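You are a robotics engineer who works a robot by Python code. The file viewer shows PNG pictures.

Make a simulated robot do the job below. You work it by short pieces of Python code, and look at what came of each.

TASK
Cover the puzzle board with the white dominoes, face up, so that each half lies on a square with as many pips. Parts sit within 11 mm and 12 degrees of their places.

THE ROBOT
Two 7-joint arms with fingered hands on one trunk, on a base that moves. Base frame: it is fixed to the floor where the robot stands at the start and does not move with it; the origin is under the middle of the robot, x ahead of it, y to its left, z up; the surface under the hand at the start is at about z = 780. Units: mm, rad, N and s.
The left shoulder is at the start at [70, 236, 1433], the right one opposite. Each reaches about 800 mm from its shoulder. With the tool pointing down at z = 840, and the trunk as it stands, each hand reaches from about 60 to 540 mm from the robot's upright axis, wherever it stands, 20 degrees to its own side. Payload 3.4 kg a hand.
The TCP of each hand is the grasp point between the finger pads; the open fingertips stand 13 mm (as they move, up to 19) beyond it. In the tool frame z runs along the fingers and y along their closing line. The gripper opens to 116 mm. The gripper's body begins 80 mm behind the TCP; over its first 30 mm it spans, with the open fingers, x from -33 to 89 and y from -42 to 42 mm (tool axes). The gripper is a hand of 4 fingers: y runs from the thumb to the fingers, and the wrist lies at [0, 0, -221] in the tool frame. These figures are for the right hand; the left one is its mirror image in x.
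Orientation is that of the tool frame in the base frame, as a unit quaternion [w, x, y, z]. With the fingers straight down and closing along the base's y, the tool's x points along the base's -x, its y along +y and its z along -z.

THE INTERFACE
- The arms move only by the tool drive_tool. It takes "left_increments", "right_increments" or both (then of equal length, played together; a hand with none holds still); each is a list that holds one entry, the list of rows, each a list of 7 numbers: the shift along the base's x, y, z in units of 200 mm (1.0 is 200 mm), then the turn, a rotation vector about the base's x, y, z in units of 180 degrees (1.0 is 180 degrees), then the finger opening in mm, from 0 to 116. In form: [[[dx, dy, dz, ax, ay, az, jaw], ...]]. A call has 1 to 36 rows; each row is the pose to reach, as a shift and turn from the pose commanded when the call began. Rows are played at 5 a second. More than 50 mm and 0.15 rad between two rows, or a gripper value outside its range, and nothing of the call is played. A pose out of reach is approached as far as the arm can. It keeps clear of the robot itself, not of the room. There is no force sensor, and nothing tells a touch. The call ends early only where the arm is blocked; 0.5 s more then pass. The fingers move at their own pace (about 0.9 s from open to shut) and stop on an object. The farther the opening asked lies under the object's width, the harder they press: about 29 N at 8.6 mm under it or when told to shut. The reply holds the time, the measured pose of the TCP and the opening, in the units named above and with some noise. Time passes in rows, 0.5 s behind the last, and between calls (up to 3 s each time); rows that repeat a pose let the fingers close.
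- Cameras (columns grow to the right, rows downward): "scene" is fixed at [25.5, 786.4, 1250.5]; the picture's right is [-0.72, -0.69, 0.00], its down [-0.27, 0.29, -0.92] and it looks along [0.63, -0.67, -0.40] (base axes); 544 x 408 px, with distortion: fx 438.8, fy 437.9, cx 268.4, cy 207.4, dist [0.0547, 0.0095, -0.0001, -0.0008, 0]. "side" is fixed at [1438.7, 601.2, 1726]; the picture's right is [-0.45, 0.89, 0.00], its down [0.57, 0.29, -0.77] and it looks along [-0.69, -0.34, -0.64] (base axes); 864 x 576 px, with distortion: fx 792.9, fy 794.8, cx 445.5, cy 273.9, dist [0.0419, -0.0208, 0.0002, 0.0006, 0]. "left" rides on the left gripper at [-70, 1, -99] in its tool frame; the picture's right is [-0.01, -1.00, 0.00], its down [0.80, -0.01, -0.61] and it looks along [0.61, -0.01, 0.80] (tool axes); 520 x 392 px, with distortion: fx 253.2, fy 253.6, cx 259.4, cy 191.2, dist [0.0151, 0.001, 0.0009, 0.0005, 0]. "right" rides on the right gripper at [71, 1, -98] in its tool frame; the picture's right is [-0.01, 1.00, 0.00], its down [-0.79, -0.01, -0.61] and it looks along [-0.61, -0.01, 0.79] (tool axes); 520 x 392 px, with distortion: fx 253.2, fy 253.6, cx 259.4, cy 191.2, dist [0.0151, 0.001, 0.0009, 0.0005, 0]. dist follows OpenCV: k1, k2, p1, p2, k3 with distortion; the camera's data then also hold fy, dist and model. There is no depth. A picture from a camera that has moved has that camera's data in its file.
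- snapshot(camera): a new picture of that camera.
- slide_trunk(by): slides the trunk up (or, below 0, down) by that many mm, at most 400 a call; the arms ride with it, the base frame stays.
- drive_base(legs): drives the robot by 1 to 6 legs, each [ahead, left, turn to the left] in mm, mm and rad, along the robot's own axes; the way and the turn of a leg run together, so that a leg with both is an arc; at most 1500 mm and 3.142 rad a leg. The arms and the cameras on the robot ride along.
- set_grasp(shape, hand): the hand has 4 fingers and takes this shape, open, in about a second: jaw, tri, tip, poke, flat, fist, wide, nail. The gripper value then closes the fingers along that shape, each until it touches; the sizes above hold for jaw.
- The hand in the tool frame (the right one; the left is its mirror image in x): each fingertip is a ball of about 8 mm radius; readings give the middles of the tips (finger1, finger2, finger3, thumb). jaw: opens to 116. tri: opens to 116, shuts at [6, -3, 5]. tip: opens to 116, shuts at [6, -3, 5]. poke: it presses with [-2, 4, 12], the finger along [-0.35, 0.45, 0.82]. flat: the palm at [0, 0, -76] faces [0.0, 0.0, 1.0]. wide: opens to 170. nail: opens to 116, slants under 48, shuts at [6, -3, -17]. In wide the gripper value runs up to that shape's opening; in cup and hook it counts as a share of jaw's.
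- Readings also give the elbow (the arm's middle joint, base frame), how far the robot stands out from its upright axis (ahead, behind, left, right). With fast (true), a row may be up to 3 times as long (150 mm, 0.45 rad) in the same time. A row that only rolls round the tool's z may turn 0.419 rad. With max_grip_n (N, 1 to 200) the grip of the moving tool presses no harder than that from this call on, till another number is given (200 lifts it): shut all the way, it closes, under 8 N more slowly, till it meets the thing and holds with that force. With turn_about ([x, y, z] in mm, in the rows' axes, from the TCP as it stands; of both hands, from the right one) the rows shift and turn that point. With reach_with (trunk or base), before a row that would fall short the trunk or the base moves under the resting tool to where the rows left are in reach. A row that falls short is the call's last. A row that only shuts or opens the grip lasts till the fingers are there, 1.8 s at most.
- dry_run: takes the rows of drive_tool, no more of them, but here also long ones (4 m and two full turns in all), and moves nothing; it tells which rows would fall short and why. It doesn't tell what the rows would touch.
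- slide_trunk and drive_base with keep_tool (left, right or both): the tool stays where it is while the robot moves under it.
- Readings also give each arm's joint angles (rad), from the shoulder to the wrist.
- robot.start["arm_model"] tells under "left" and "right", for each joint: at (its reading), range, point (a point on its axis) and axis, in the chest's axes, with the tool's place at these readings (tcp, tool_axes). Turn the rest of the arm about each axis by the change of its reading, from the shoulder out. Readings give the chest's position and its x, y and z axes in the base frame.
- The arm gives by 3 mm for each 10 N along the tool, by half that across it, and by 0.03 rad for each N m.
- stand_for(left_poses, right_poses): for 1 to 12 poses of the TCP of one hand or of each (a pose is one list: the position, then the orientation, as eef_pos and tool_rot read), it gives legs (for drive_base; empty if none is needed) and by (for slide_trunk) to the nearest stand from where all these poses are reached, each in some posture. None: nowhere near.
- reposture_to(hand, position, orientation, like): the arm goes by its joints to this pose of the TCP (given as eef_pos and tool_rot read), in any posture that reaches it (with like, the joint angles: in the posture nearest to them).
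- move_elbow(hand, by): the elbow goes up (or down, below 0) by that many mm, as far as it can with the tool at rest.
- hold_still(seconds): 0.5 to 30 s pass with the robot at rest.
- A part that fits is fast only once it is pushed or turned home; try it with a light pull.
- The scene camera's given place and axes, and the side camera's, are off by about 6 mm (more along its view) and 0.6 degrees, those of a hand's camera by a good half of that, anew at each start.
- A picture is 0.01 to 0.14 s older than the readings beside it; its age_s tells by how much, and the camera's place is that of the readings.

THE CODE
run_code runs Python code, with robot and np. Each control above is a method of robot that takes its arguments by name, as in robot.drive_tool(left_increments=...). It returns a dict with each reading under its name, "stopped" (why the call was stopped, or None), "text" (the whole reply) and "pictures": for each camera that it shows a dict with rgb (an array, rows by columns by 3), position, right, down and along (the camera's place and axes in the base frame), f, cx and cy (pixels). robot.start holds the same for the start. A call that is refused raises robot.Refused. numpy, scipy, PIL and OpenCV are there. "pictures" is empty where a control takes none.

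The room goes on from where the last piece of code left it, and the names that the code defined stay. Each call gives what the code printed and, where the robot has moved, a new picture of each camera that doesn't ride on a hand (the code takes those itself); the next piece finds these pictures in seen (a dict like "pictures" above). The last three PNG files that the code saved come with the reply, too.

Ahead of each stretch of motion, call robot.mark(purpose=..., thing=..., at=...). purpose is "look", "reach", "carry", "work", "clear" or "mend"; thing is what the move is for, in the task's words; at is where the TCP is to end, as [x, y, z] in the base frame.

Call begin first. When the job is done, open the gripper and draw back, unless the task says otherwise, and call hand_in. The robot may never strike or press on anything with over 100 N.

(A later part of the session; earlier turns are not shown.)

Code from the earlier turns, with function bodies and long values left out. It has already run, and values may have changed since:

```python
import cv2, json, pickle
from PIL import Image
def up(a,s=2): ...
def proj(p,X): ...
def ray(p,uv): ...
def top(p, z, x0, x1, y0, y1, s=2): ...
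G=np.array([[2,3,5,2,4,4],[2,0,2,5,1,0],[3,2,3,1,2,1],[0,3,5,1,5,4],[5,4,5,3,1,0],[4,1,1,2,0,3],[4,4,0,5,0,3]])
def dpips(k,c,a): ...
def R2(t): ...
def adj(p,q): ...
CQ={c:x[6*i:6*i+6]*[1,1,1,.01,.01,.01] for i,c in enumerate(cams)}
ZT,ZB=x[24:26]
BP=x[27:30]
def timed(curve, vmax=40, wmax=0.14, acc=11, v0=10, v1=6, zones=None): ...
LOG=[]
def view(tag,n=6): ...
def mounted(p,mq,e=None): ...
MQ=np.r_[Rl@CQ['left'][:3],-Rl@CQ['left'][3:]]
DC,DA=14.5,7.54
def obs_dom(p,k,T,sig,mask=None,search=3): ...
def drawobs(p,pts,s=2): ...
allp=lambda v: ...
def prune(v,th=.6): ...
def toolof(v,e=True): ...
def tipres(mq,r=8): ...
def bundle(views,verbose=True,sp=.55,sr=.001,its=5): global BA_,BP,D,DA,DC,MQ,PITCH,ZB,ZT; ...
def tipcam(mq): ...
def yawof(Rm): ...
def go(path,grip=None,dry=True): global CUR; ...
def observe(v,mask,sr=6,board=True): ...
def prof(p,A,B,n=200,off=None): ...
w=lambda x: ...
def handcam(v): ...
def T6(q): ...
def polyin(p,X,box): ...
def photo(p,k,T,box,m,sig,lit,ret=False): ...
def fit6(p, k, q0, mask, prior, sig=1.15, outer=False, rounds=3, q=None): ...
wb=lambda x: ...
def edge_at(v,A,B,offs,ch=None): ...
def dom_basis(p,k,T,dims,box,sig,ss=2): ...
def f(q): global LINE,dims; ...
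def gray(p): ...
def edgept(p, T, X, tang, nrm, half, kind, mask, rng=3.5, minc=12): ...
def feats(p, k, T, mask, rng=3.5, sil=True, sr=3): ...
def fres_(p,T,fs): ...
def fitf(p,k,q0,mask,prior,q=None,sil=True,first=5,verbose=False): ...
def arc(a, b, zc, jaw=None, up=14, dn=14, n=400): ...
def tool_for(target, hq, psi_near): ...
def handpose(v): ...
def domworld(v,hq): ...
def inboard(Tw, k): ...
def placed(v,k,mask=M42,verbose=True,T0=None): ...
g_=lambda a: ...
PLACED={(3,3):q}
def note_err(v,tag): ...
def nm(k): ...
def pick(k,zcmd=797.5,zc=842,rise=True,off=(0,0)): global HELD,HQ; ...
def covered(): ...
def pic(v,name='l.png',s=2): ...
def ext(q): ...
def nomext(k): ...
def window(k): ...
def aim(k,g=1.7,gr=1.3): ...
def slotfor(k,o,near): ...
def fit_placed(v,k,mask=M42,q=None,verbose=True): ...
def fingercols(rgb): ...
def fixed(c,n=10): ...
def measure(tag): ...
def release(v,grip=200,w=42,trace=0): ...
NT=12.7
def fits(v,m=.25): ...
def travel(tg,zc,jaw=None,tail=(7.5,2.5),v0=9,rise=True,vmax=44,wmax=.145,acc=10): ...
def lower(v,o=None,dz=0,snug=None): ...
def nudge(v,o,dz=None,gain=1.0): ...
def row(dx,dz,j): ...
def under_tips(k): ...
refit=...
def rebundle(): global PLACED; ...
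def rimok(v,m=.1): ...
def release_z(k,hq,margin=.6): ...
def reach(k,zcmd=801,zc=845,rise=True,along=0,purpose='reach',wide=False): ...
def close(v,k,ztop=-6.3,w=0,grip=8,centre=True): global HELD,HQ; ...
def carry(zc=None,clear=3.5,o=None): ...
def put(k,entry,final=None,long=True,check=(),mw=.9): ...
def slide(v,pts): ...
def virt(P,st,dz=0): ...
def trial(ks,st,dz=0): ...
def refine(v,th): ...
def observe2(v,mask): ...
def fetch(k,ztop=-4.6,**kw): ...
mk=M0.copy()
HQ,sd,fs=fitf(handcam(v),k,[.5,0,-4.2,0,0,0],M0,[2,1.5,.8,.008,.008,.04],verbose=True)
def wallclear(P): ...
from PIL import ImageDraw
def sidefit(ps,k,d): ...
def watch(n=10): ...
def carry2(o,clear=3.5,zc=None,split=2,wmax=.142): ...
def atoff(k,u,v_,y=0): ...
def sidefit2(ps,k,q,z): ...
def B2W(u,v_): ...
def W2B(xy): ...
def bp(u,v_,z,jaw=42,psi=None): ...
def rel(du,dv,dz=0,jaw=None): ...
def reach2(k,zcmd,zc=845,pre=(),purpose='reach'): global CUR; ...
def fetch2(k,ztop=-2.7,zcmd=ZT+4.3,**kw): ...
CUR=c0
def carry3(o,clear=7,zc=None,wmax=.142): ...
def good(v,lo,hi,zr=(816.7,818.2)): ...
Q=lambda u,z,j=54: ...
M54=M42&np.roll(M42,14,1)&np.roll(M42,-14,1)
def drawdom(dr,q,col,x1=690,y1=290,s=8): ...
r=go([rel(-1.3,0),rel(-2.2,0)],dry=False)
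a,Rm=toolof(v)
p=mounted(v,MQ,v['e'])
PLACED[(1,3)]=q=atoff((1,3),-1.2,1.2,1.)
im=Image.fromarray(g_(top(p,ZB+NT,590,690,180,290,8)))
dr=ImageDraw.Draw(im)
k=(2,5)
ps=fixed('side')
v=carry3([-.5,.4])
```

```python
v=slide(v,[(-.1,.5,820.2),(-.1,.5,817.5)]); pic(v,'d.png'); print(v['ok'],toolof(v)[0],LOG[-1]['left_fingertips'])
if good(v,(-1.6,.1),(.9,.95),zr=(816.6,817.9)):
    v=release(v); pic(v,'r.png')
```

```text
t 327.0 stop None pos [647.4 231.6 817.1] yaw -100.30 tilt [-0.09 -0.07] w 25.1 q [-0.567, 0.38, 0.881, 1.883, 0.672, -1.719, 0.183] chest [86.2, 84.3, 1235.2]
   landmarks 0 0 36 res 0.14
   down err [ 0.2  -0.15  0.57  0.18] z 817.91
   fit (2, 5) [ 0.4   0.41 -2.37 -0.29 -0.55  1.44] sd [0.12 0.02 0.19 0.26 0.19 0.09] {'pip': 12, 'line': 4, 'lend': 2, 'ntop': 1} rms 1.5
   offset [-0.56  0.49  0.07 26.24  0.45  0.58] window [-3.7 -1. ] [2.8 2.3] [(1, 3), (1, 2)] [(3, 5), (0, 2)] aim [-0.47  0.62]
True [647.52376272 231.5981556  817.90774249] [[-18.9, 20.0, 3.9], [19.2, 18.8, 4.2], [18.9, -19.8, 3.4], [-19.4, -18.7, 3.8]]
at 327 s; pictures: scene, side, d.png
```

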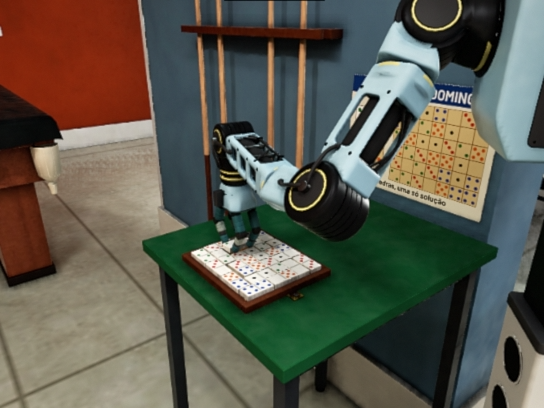

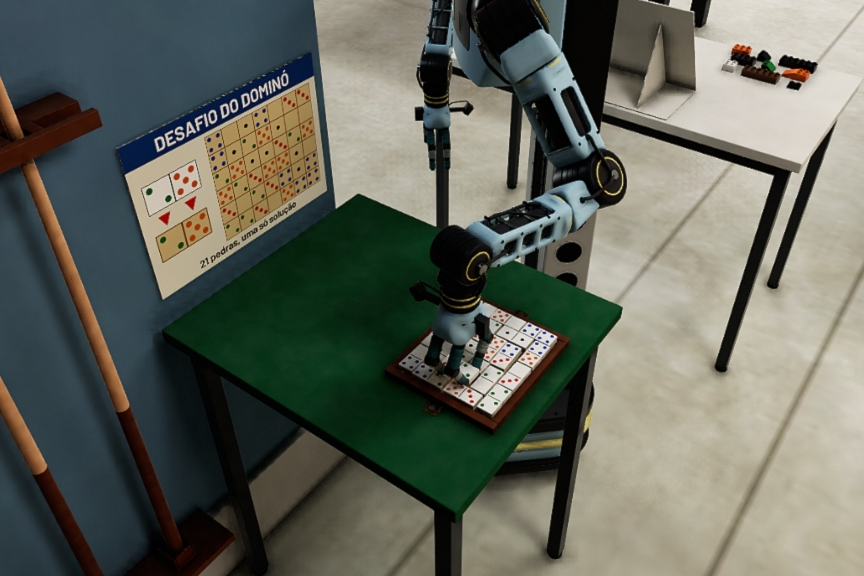

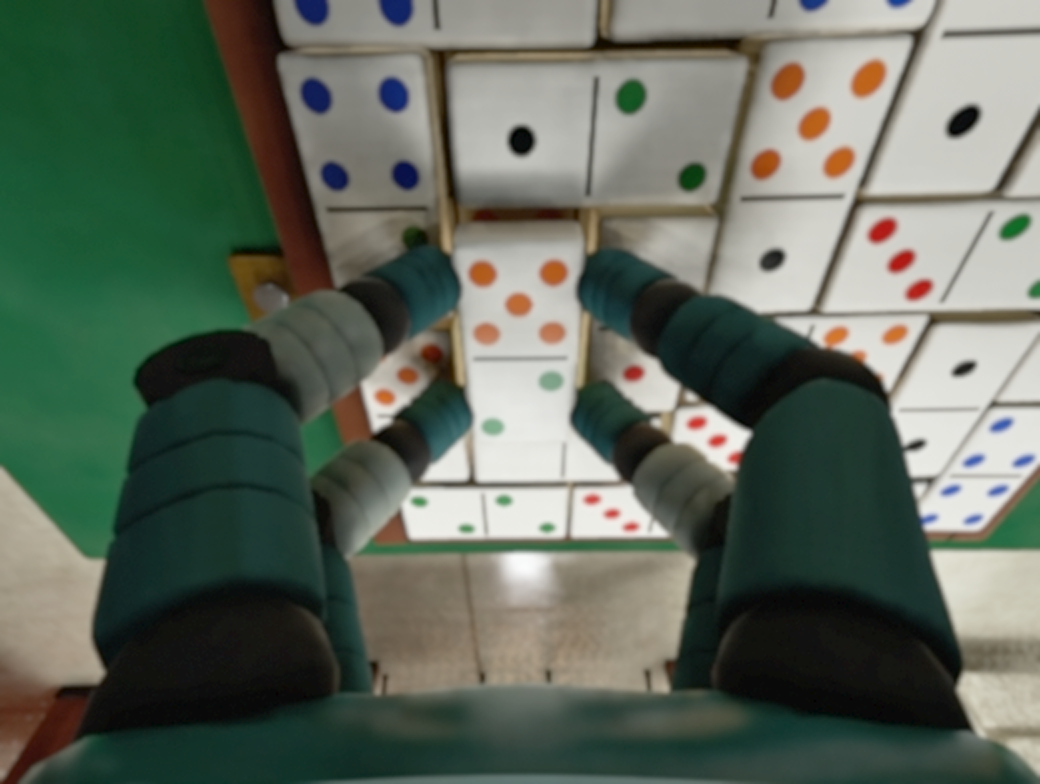

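```python
go([rel(0,0,-.7)],dry=False); v=measure('down'); print(v['ok'],toolof(v)[0],LOG[-1]['left_fingertips'])
if good(v,(-1.7,0),(.9,1.05),zr=(816.5,818)):
    v=release(v); pic(v,'r.png')
```

```text
t 327.5 stop None pos [647.7 232.3 817.5] yaw -100.30 tilt [-0.09 -0.07] w 25.1 q [-0.567, 0.379, 0.881, 1.881, 0.67, -1.714, 0.182] chest [86.2, 84.3, 1235.2]
   landmarks 0 0 37 res 0.15
   down err [0.11 0.13 0.06 0.2 ] z 816.69
   fit (2, 5) [ 0.4   0.41 -2.37 -0.28 -0.54  1.45] sd [0.12 0.02 0.19 0.26 0.19 0.09] {'pip': 12, 'line': 4, 'lend': 2, 'ntop': 1} rms 1.5
   offset [-0.69  0.74  0.1  25.03  0.45  0.64] window [-3.7 -1. ] [2.8 2.3] [(1, 3), (1, 2)] [(3, 5), (0, 2)] aim [-0.47  0.62]
True [647.43468265 231.878773   816.68821592] [[-18.9, 20.0, 3.9], [19.2, 18.8, 4.2], [18.9, -19.8, 3.4], [-19.4, -18.7, 3.8]]
t 328.5 stop None pos [647.5 232.5 817.5] yaw -100.30 tilt [-0.09 -0.07] w 43.5 q [-0.567, 0.379, 0.881, 1.881, 0.67, -1.714, 0.182] chest [86.1, 84.3, 1235.2]
   [[-18.9, 28.9, 4.0], [18.4, 29.3, 4.3], [19.2, -29.4, 4.4], [-19.1, -28.9, 4.1]]
   landmarks 0 0 33 res 0.14
   rel err [-0.27  0.44 -0.38  0.21] z 816.25
   fit (2, 5) [647.36 231.42 802.07  -0.52  -0.04 -99.74] sd [0.04 0.14 0.25 0.28 0.36 0.09] {'pip': 14, 'line': 4, 'lend': 2, 'ntop': 3} rms 1.3
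   LAID (2, 5) [-1.02  0.7  -0.73 12.77 -0.12  0.51] moved [-0.33 -0.04 -0.83]
   flat [-1.03  0.86 -0.73 12.62  0.    0.04]
at 329 s; pictures: scene, side, r.png
```

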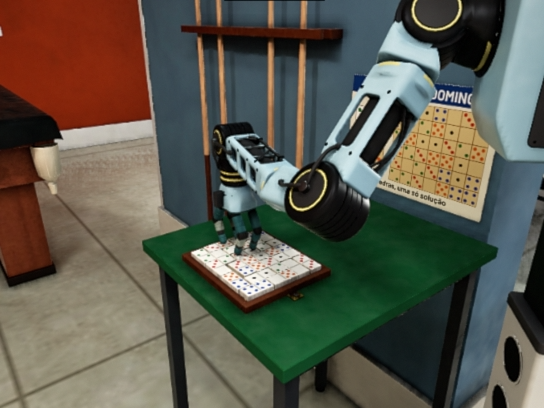

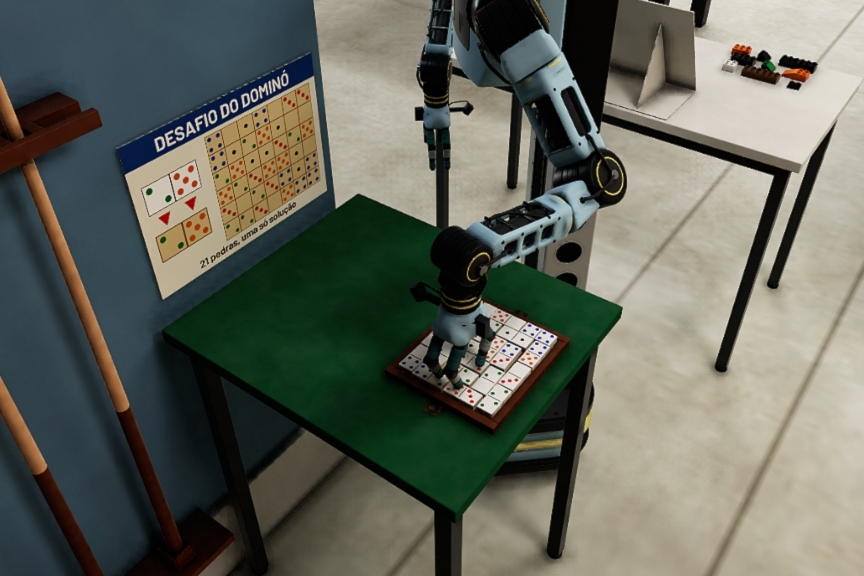

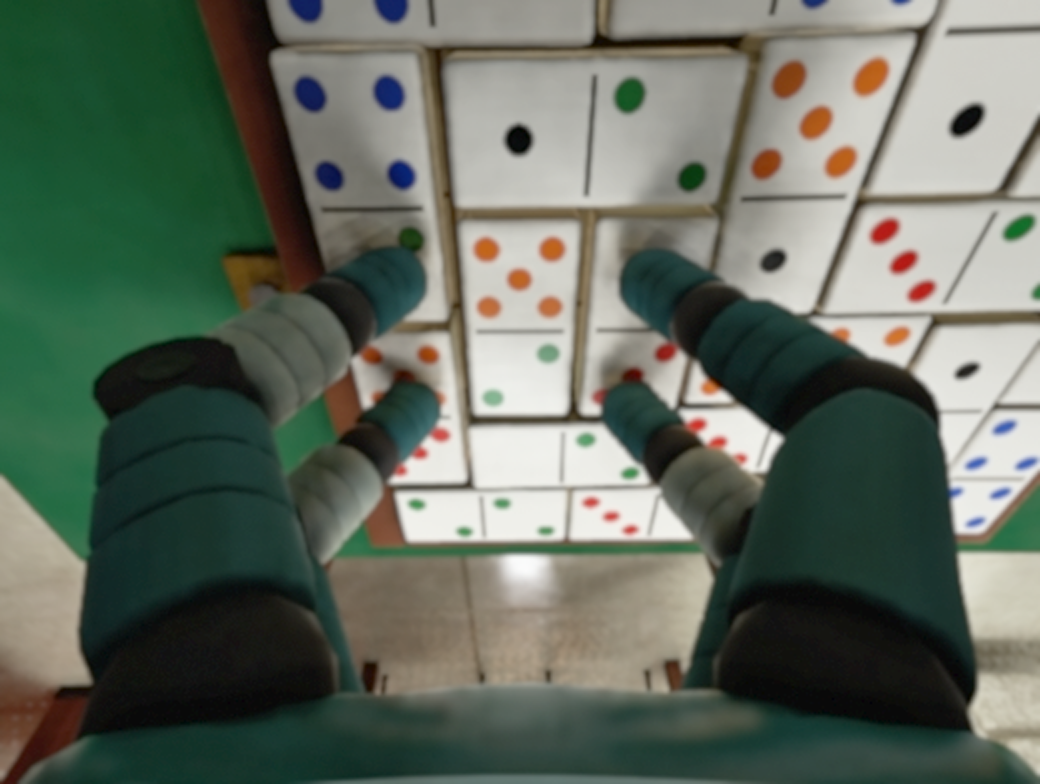

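```python
HELD=None
a=CUR.copy(); b=np.array([540,95,965,CUR[3],110.]); t=np.linspace(0,1,300)[:,None]
c1=a.copy(); c1[2]+=80; c2=a+(b-a)*.55; c2[2]=b[2]-20
C=(1-t)**3*a+3*(1-t)**2*t*c1+3*(1-t)*t**2*c2+t**3*b
s_=np.clip((t[:,0]-.08)/.7,0,1); C[:,4]=42+(110-42)*s_*s_*(3-2*s_)
P=timed(C,v0=8,acc=10,v1=6,vmax=40); print(np.round(P,1))
robot.mark(purpose='clear',thing='the puzzle board',at=[540,95,965])
r=go(P,grip=200)
vf=view('final',10); pic(vf,'l.png')
ps=fixed('side',14); pc=fixed('scene',14)
def boardtop(p,z,s=5):
    U,V=np.meshgrid(np.arange(125,-125,-1/s),np.arange(110,-110,-1/s),indexing='ij')
    W=np.stack([U,V],-1)@R2(BP[2]).T+BP[:2]; uv=proj(p,np.concatenate([W,np.full(U.shape+(1,),z)],-1)).astype(np.float32)
    return cv2.remap(p['rgb'],uv[...,0],uv[...,1],cv2.INTER_CUBIC)
im=Image.fromarray(g_(boardtop(ps,ZB+NT,4))); dr=ImageDraw.Draw(im)
for r_ in range(7):
    for c_ in range(6): dr.text(((110-90+30*c_)*4+8,(125-105+30*r_)*4+48),str(G[r_,c_]),fill=(200,0,200),font_size=22)
im.save('t.png')
```

```text
[[647.  231.4 826.2  -1.8  42. ]
 [644.9 228.7 844.   -1.8  42.6]
 [638.2 220.2 868.4  -1.8  50.8]
 [624.7 203.  895.7  -1.8  69.9]
 [606.9 180.2 918.9  -1.8  91.3]
 [587.  154.9 937.3  -1.8 106.4]
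 [568.2 130.9 950.5  -1.8 110. ]
 [553.9 112.7 958.6  -1.8 110. ]
 [544.4 100.6 963.1  -1.8 110. ]
 [540.   95.  965.   -1.8 110. ]]
t 331.2 stop None pos [542.3  95.5 964.5] yaw -100.30 tilt [-0.09 -0.07] w 110.1 q [-0.824, 0.84, 0.836, 2.513, 1.187, -1.873, 1.127] chest [87.6, 84.2, 1232.7]
at 331 s; pictures: scene, side, l.png, t.png
```

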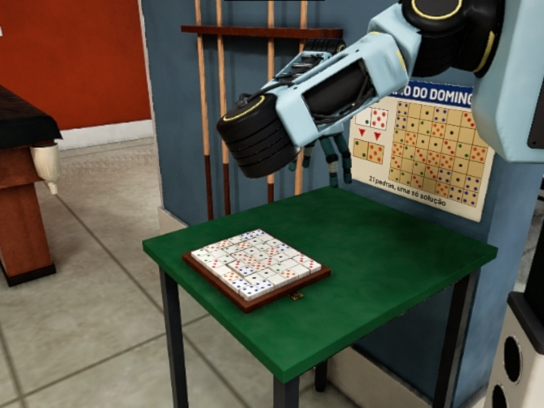

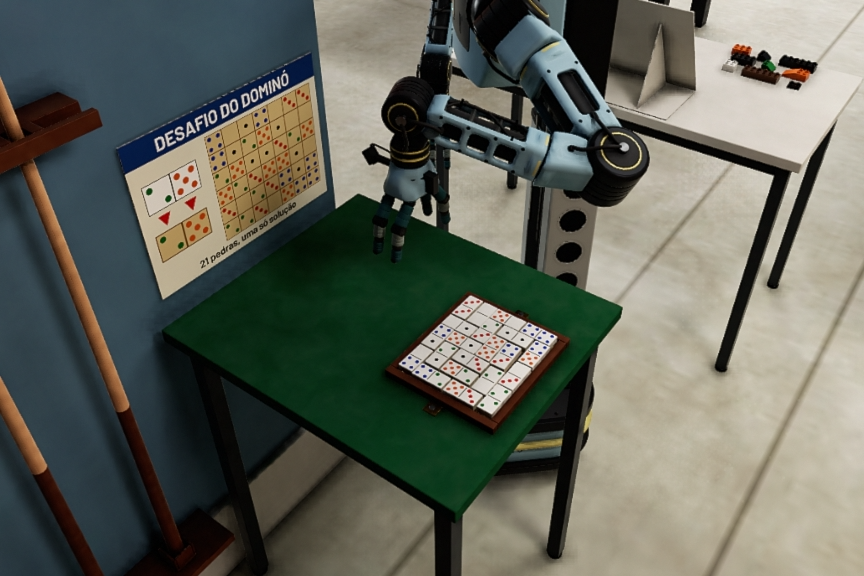

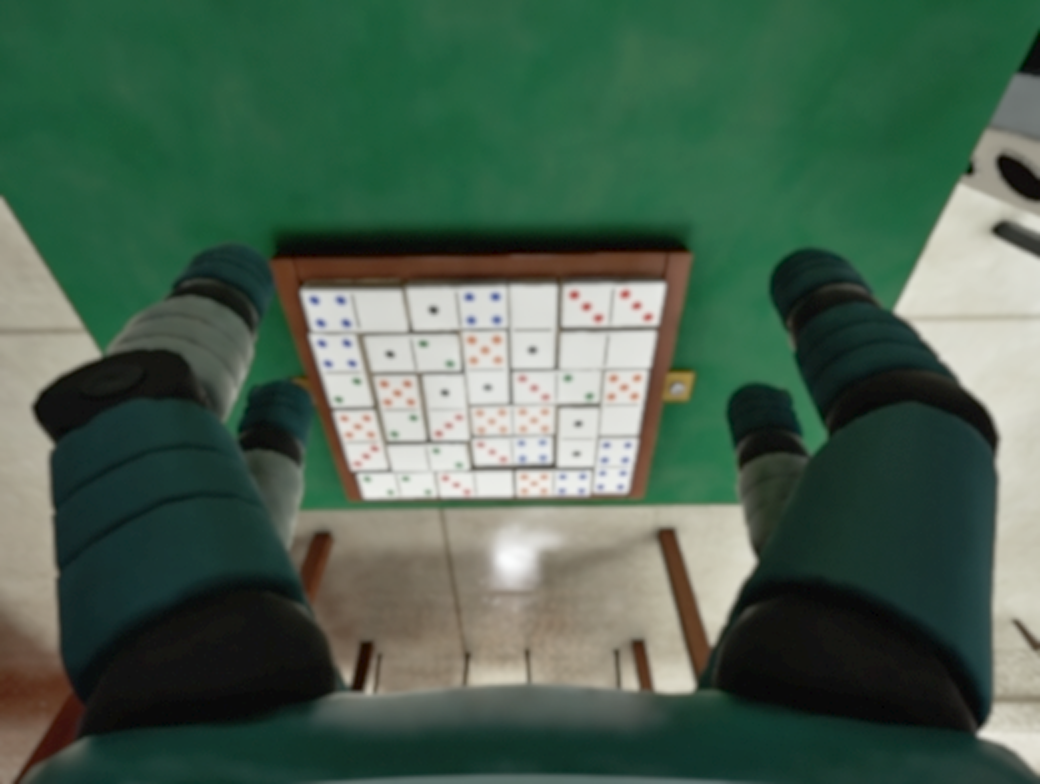

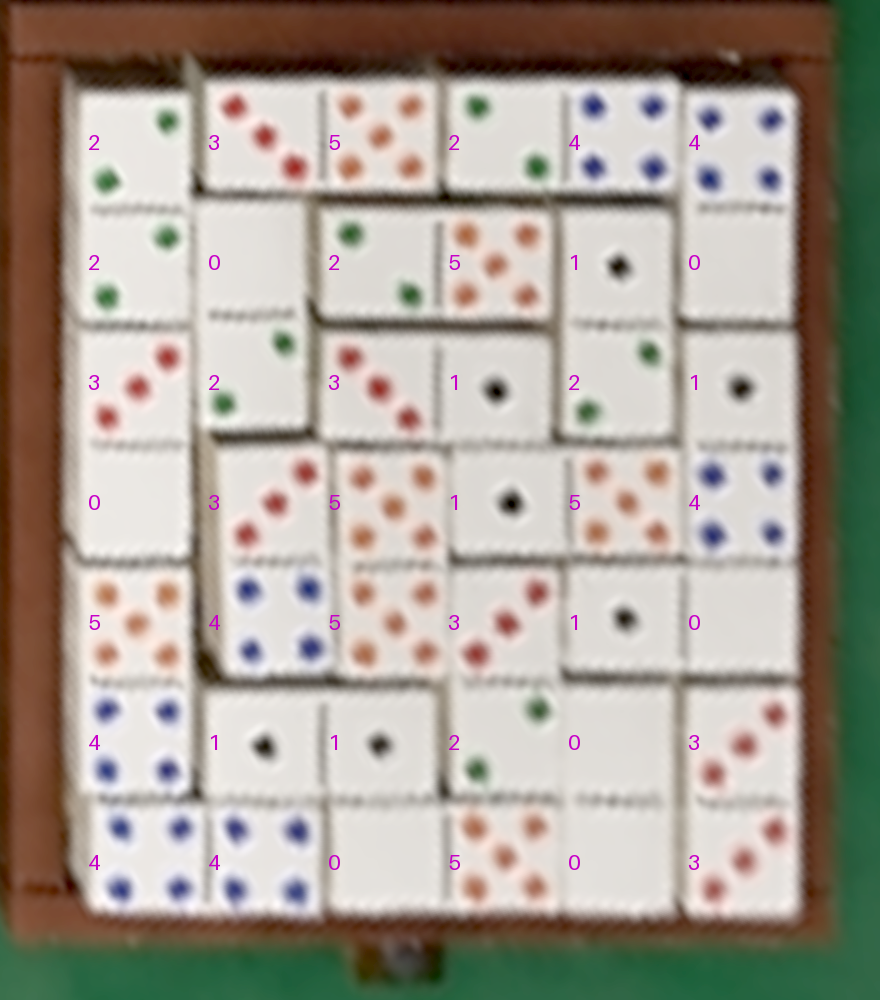

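```python
gray(ps); gray(pc)
MF=np.ones((392,520),bool); observe2(vf,MF); note_err(vf,'final'); ph=mounted(vf,MQ,vf['e']); gray(ph)
for j,q in PLACED.items():
    s=sidefit2(ps,j,q,ZB+NT); zs=[]
    oa=dict(obs_dom(ps,j,T6(q),1.15,np.ones(ps['rgb'].shape[:2],bool),2)); ob=dict(obs_dom(ph,j,T6(q),1.15,MF,2))
    for i in oa:
        if i in ob:
            A=np.zeros((3,3)); b_=np.zeros(3)
            for p_,u in((ps,oa[i]),(ph,ob[i])):
                d=ray(p_,u)[0]; M_=np.eye(3)-np.outer(d,d); A+=M_; b_+=M_@p_['position']
            zs.append(np.linalg.solve(A,b_)[2]-ZB)
    print(j,'side',None if s is None else s[0],'hand',np.round(inboard(T6(q),j)[:3],1),'top over board',np.round([min(zs),max(zs)],1) if zs else None)
p0=adj(robot.start['pictures']['side'],CQ['side'])
Image.fromarray(np.hstack([g_(boardtop(p0,ZB,3)),g_(boardtop(ps,ZB+NT,3))])).save('cmp.png')
Image.fromarray(np.hstack([robot.start['pictures']['side']['rgb'],ps['rgb'].astype(np.uint8)])).save('room.png')
Image.fromarray(up(g_(pc['rgb'][222:320,175:340]),7)).save('c.png')
```

```text
landmarks 0 0 86 res 0.10
   final err [2.16 0.35 0.   0.17] z 965.00
(3, 3) side [-0.61 -1.01 -0.17] hand [-0.5 -0.7 -0.2] top over board [13.  13.1]
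(0, 0) side None hand [ 0. -1.  1.] top over board None
(0, 5) side [ 0.58 -1.7   0.6 ] hand [ 0.9 -1.3  0.3] top over board [12.8 13.1]
(0, 1) side None hand [ 0.2 -0.3 -0. ] top over board [12.9 12.9]
(4, 4) side [ 0.13 -2.03 -1.04] hand [ 0.4 -1.6 -1.1] top over board [12.6 13.5]
(1, 4) side [-1.49 -0.29  0.78] hand [-1.3 -0.2  0.5] top over board [12.7 13.1]
(4, 5) side [-0.62  0.79  0.09] hand [-0.4  1.1  0.1] top over board [12.7 12.9]
(2, 2) side [-2.25  0.81 -0.17] hand [-2.3  0.9 -0.2] top over board [12.6 13. ]
(1, 1) side [-1.51 -0.57  1.03] hand [-1.3 -0.3  0.4] top over board [12.9 13.1]
(1, 5) side [-0.69 -2.2  -0.06] hand [-0.4 -1.8  0.1] top over board [12.9 13.1]
(0, 4) side [-1.66  0.31 -0.96] hand [-1.8  0.3 -0.7] top over board [12.8 13. ]
(2, 3) side [-0.34 -1.72  0.38] hand [-0.4 -1.2  0.5] top over board [12.5 13.2]
(5, 5) side [-1.27 -3.44  0.62] hand [-1.  -3.2  0.6] top over board [12.8 13.2]
(3, 4) side [-0.4  -4.44  2.06] hand [-0.1 -4.1  1.8] top over board [12.7 13. ]
(0, 3) side [-1.33  0.7  -0.08] hand [-1.1  0.9  0.1] top over board [12.9 13. ]
(3, 5) side [ 0.79 -0.6   0.1 ] hand [ 1.  -0.4 -0.4] top over board [12.7 13.1]
(2, 4) side [ 0.81 -1.23 -0.06] hand [ 0.9 -0.9  0. ] top over board [12.8 13. ]
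(0, 2) side [ 1.23  1.59 -0.2 ] hand [ 1.5  0.6 -0.6] top over board [12.9 13.1]
(1, 2) side [-1.27  0.3  -0.56] hand [-1.   0.8 -0.3] top over board [13.  13.2]
(1, 3) side [-2.32  0.7  -0.9 ] hand [-1.8  1.3 -0.2] top over board [12.9 13.1]
(2, 5) side [-1.2   0.47 -0.53] hand [-1.   0.9 -0.7] top over board [12.8 13.3]
at 331 s; pictures: cmp.png, room.png, c.png
```

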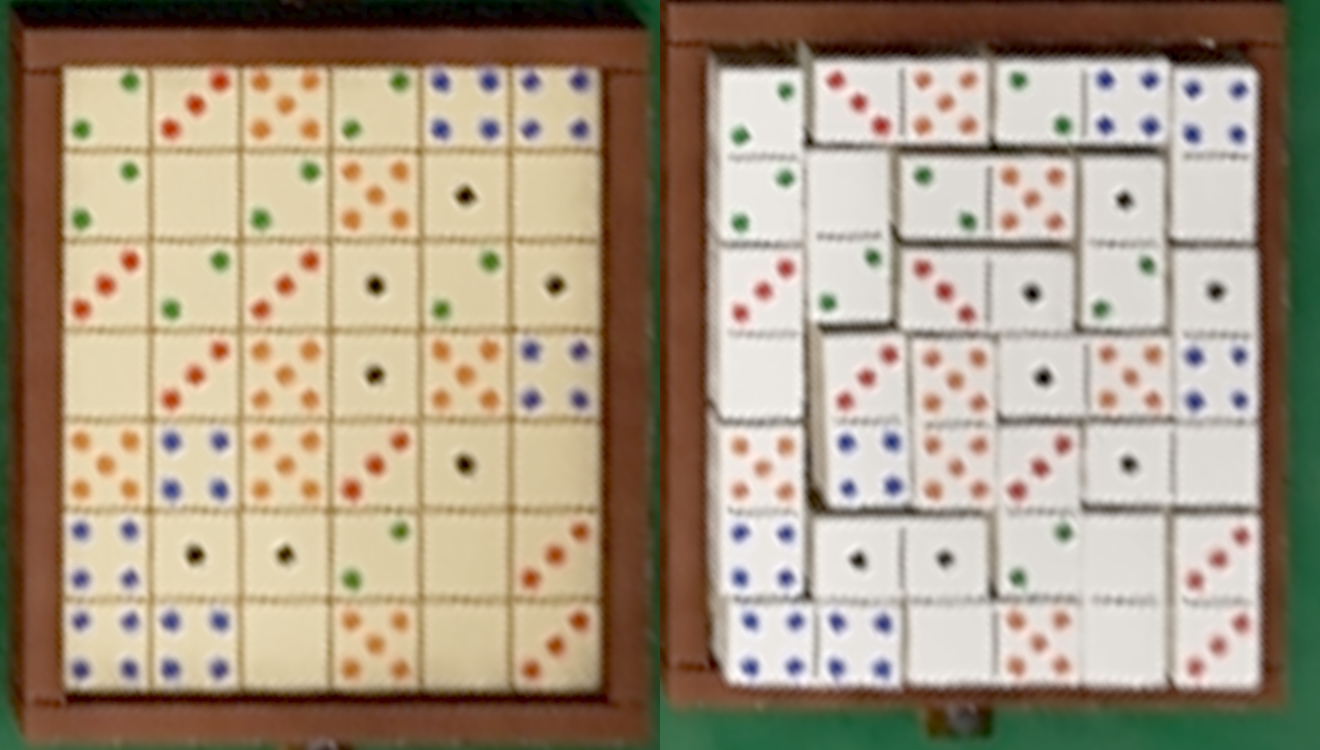

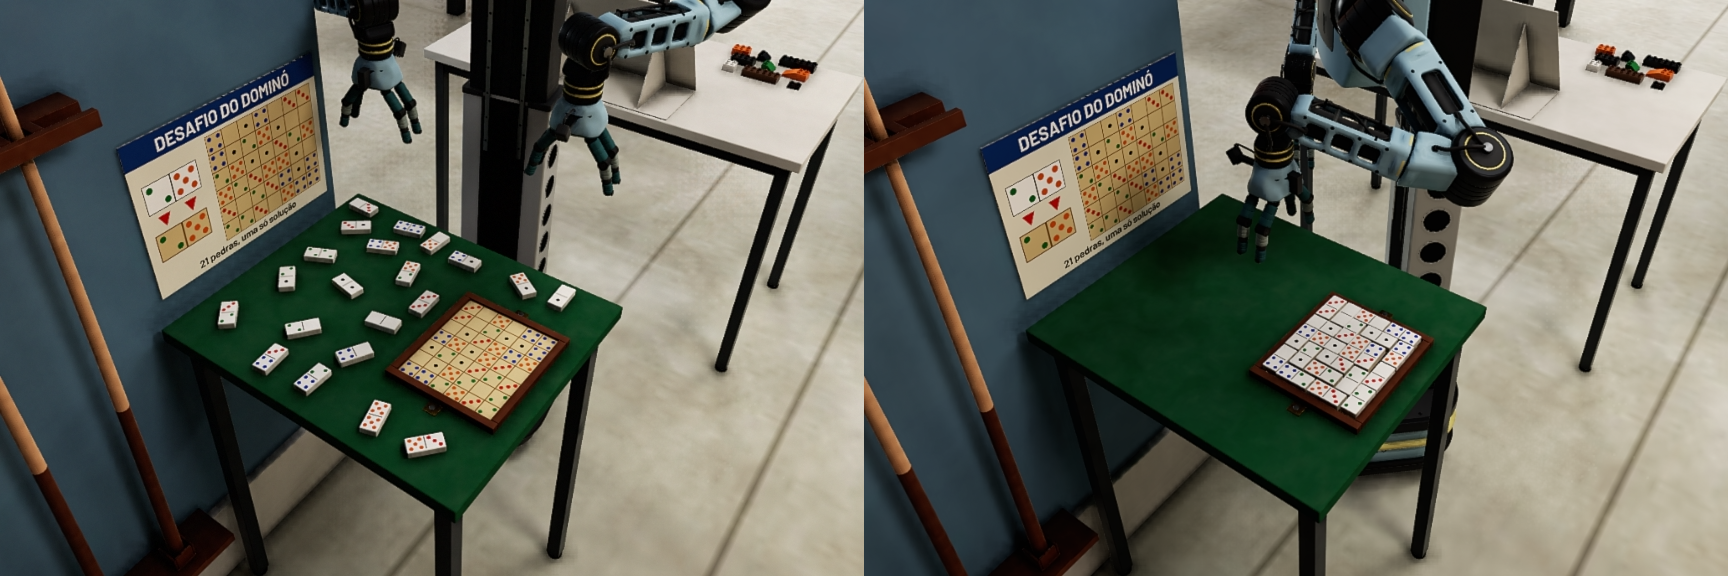

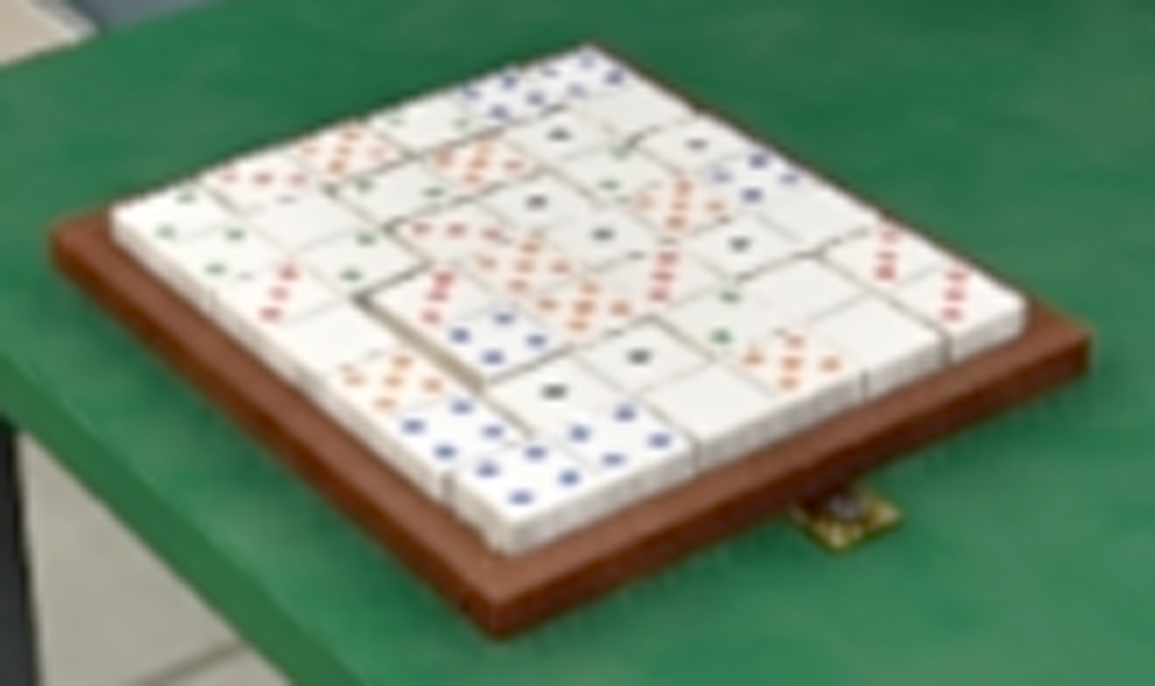

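Request:
hand_in()

```text
Handed in.
```

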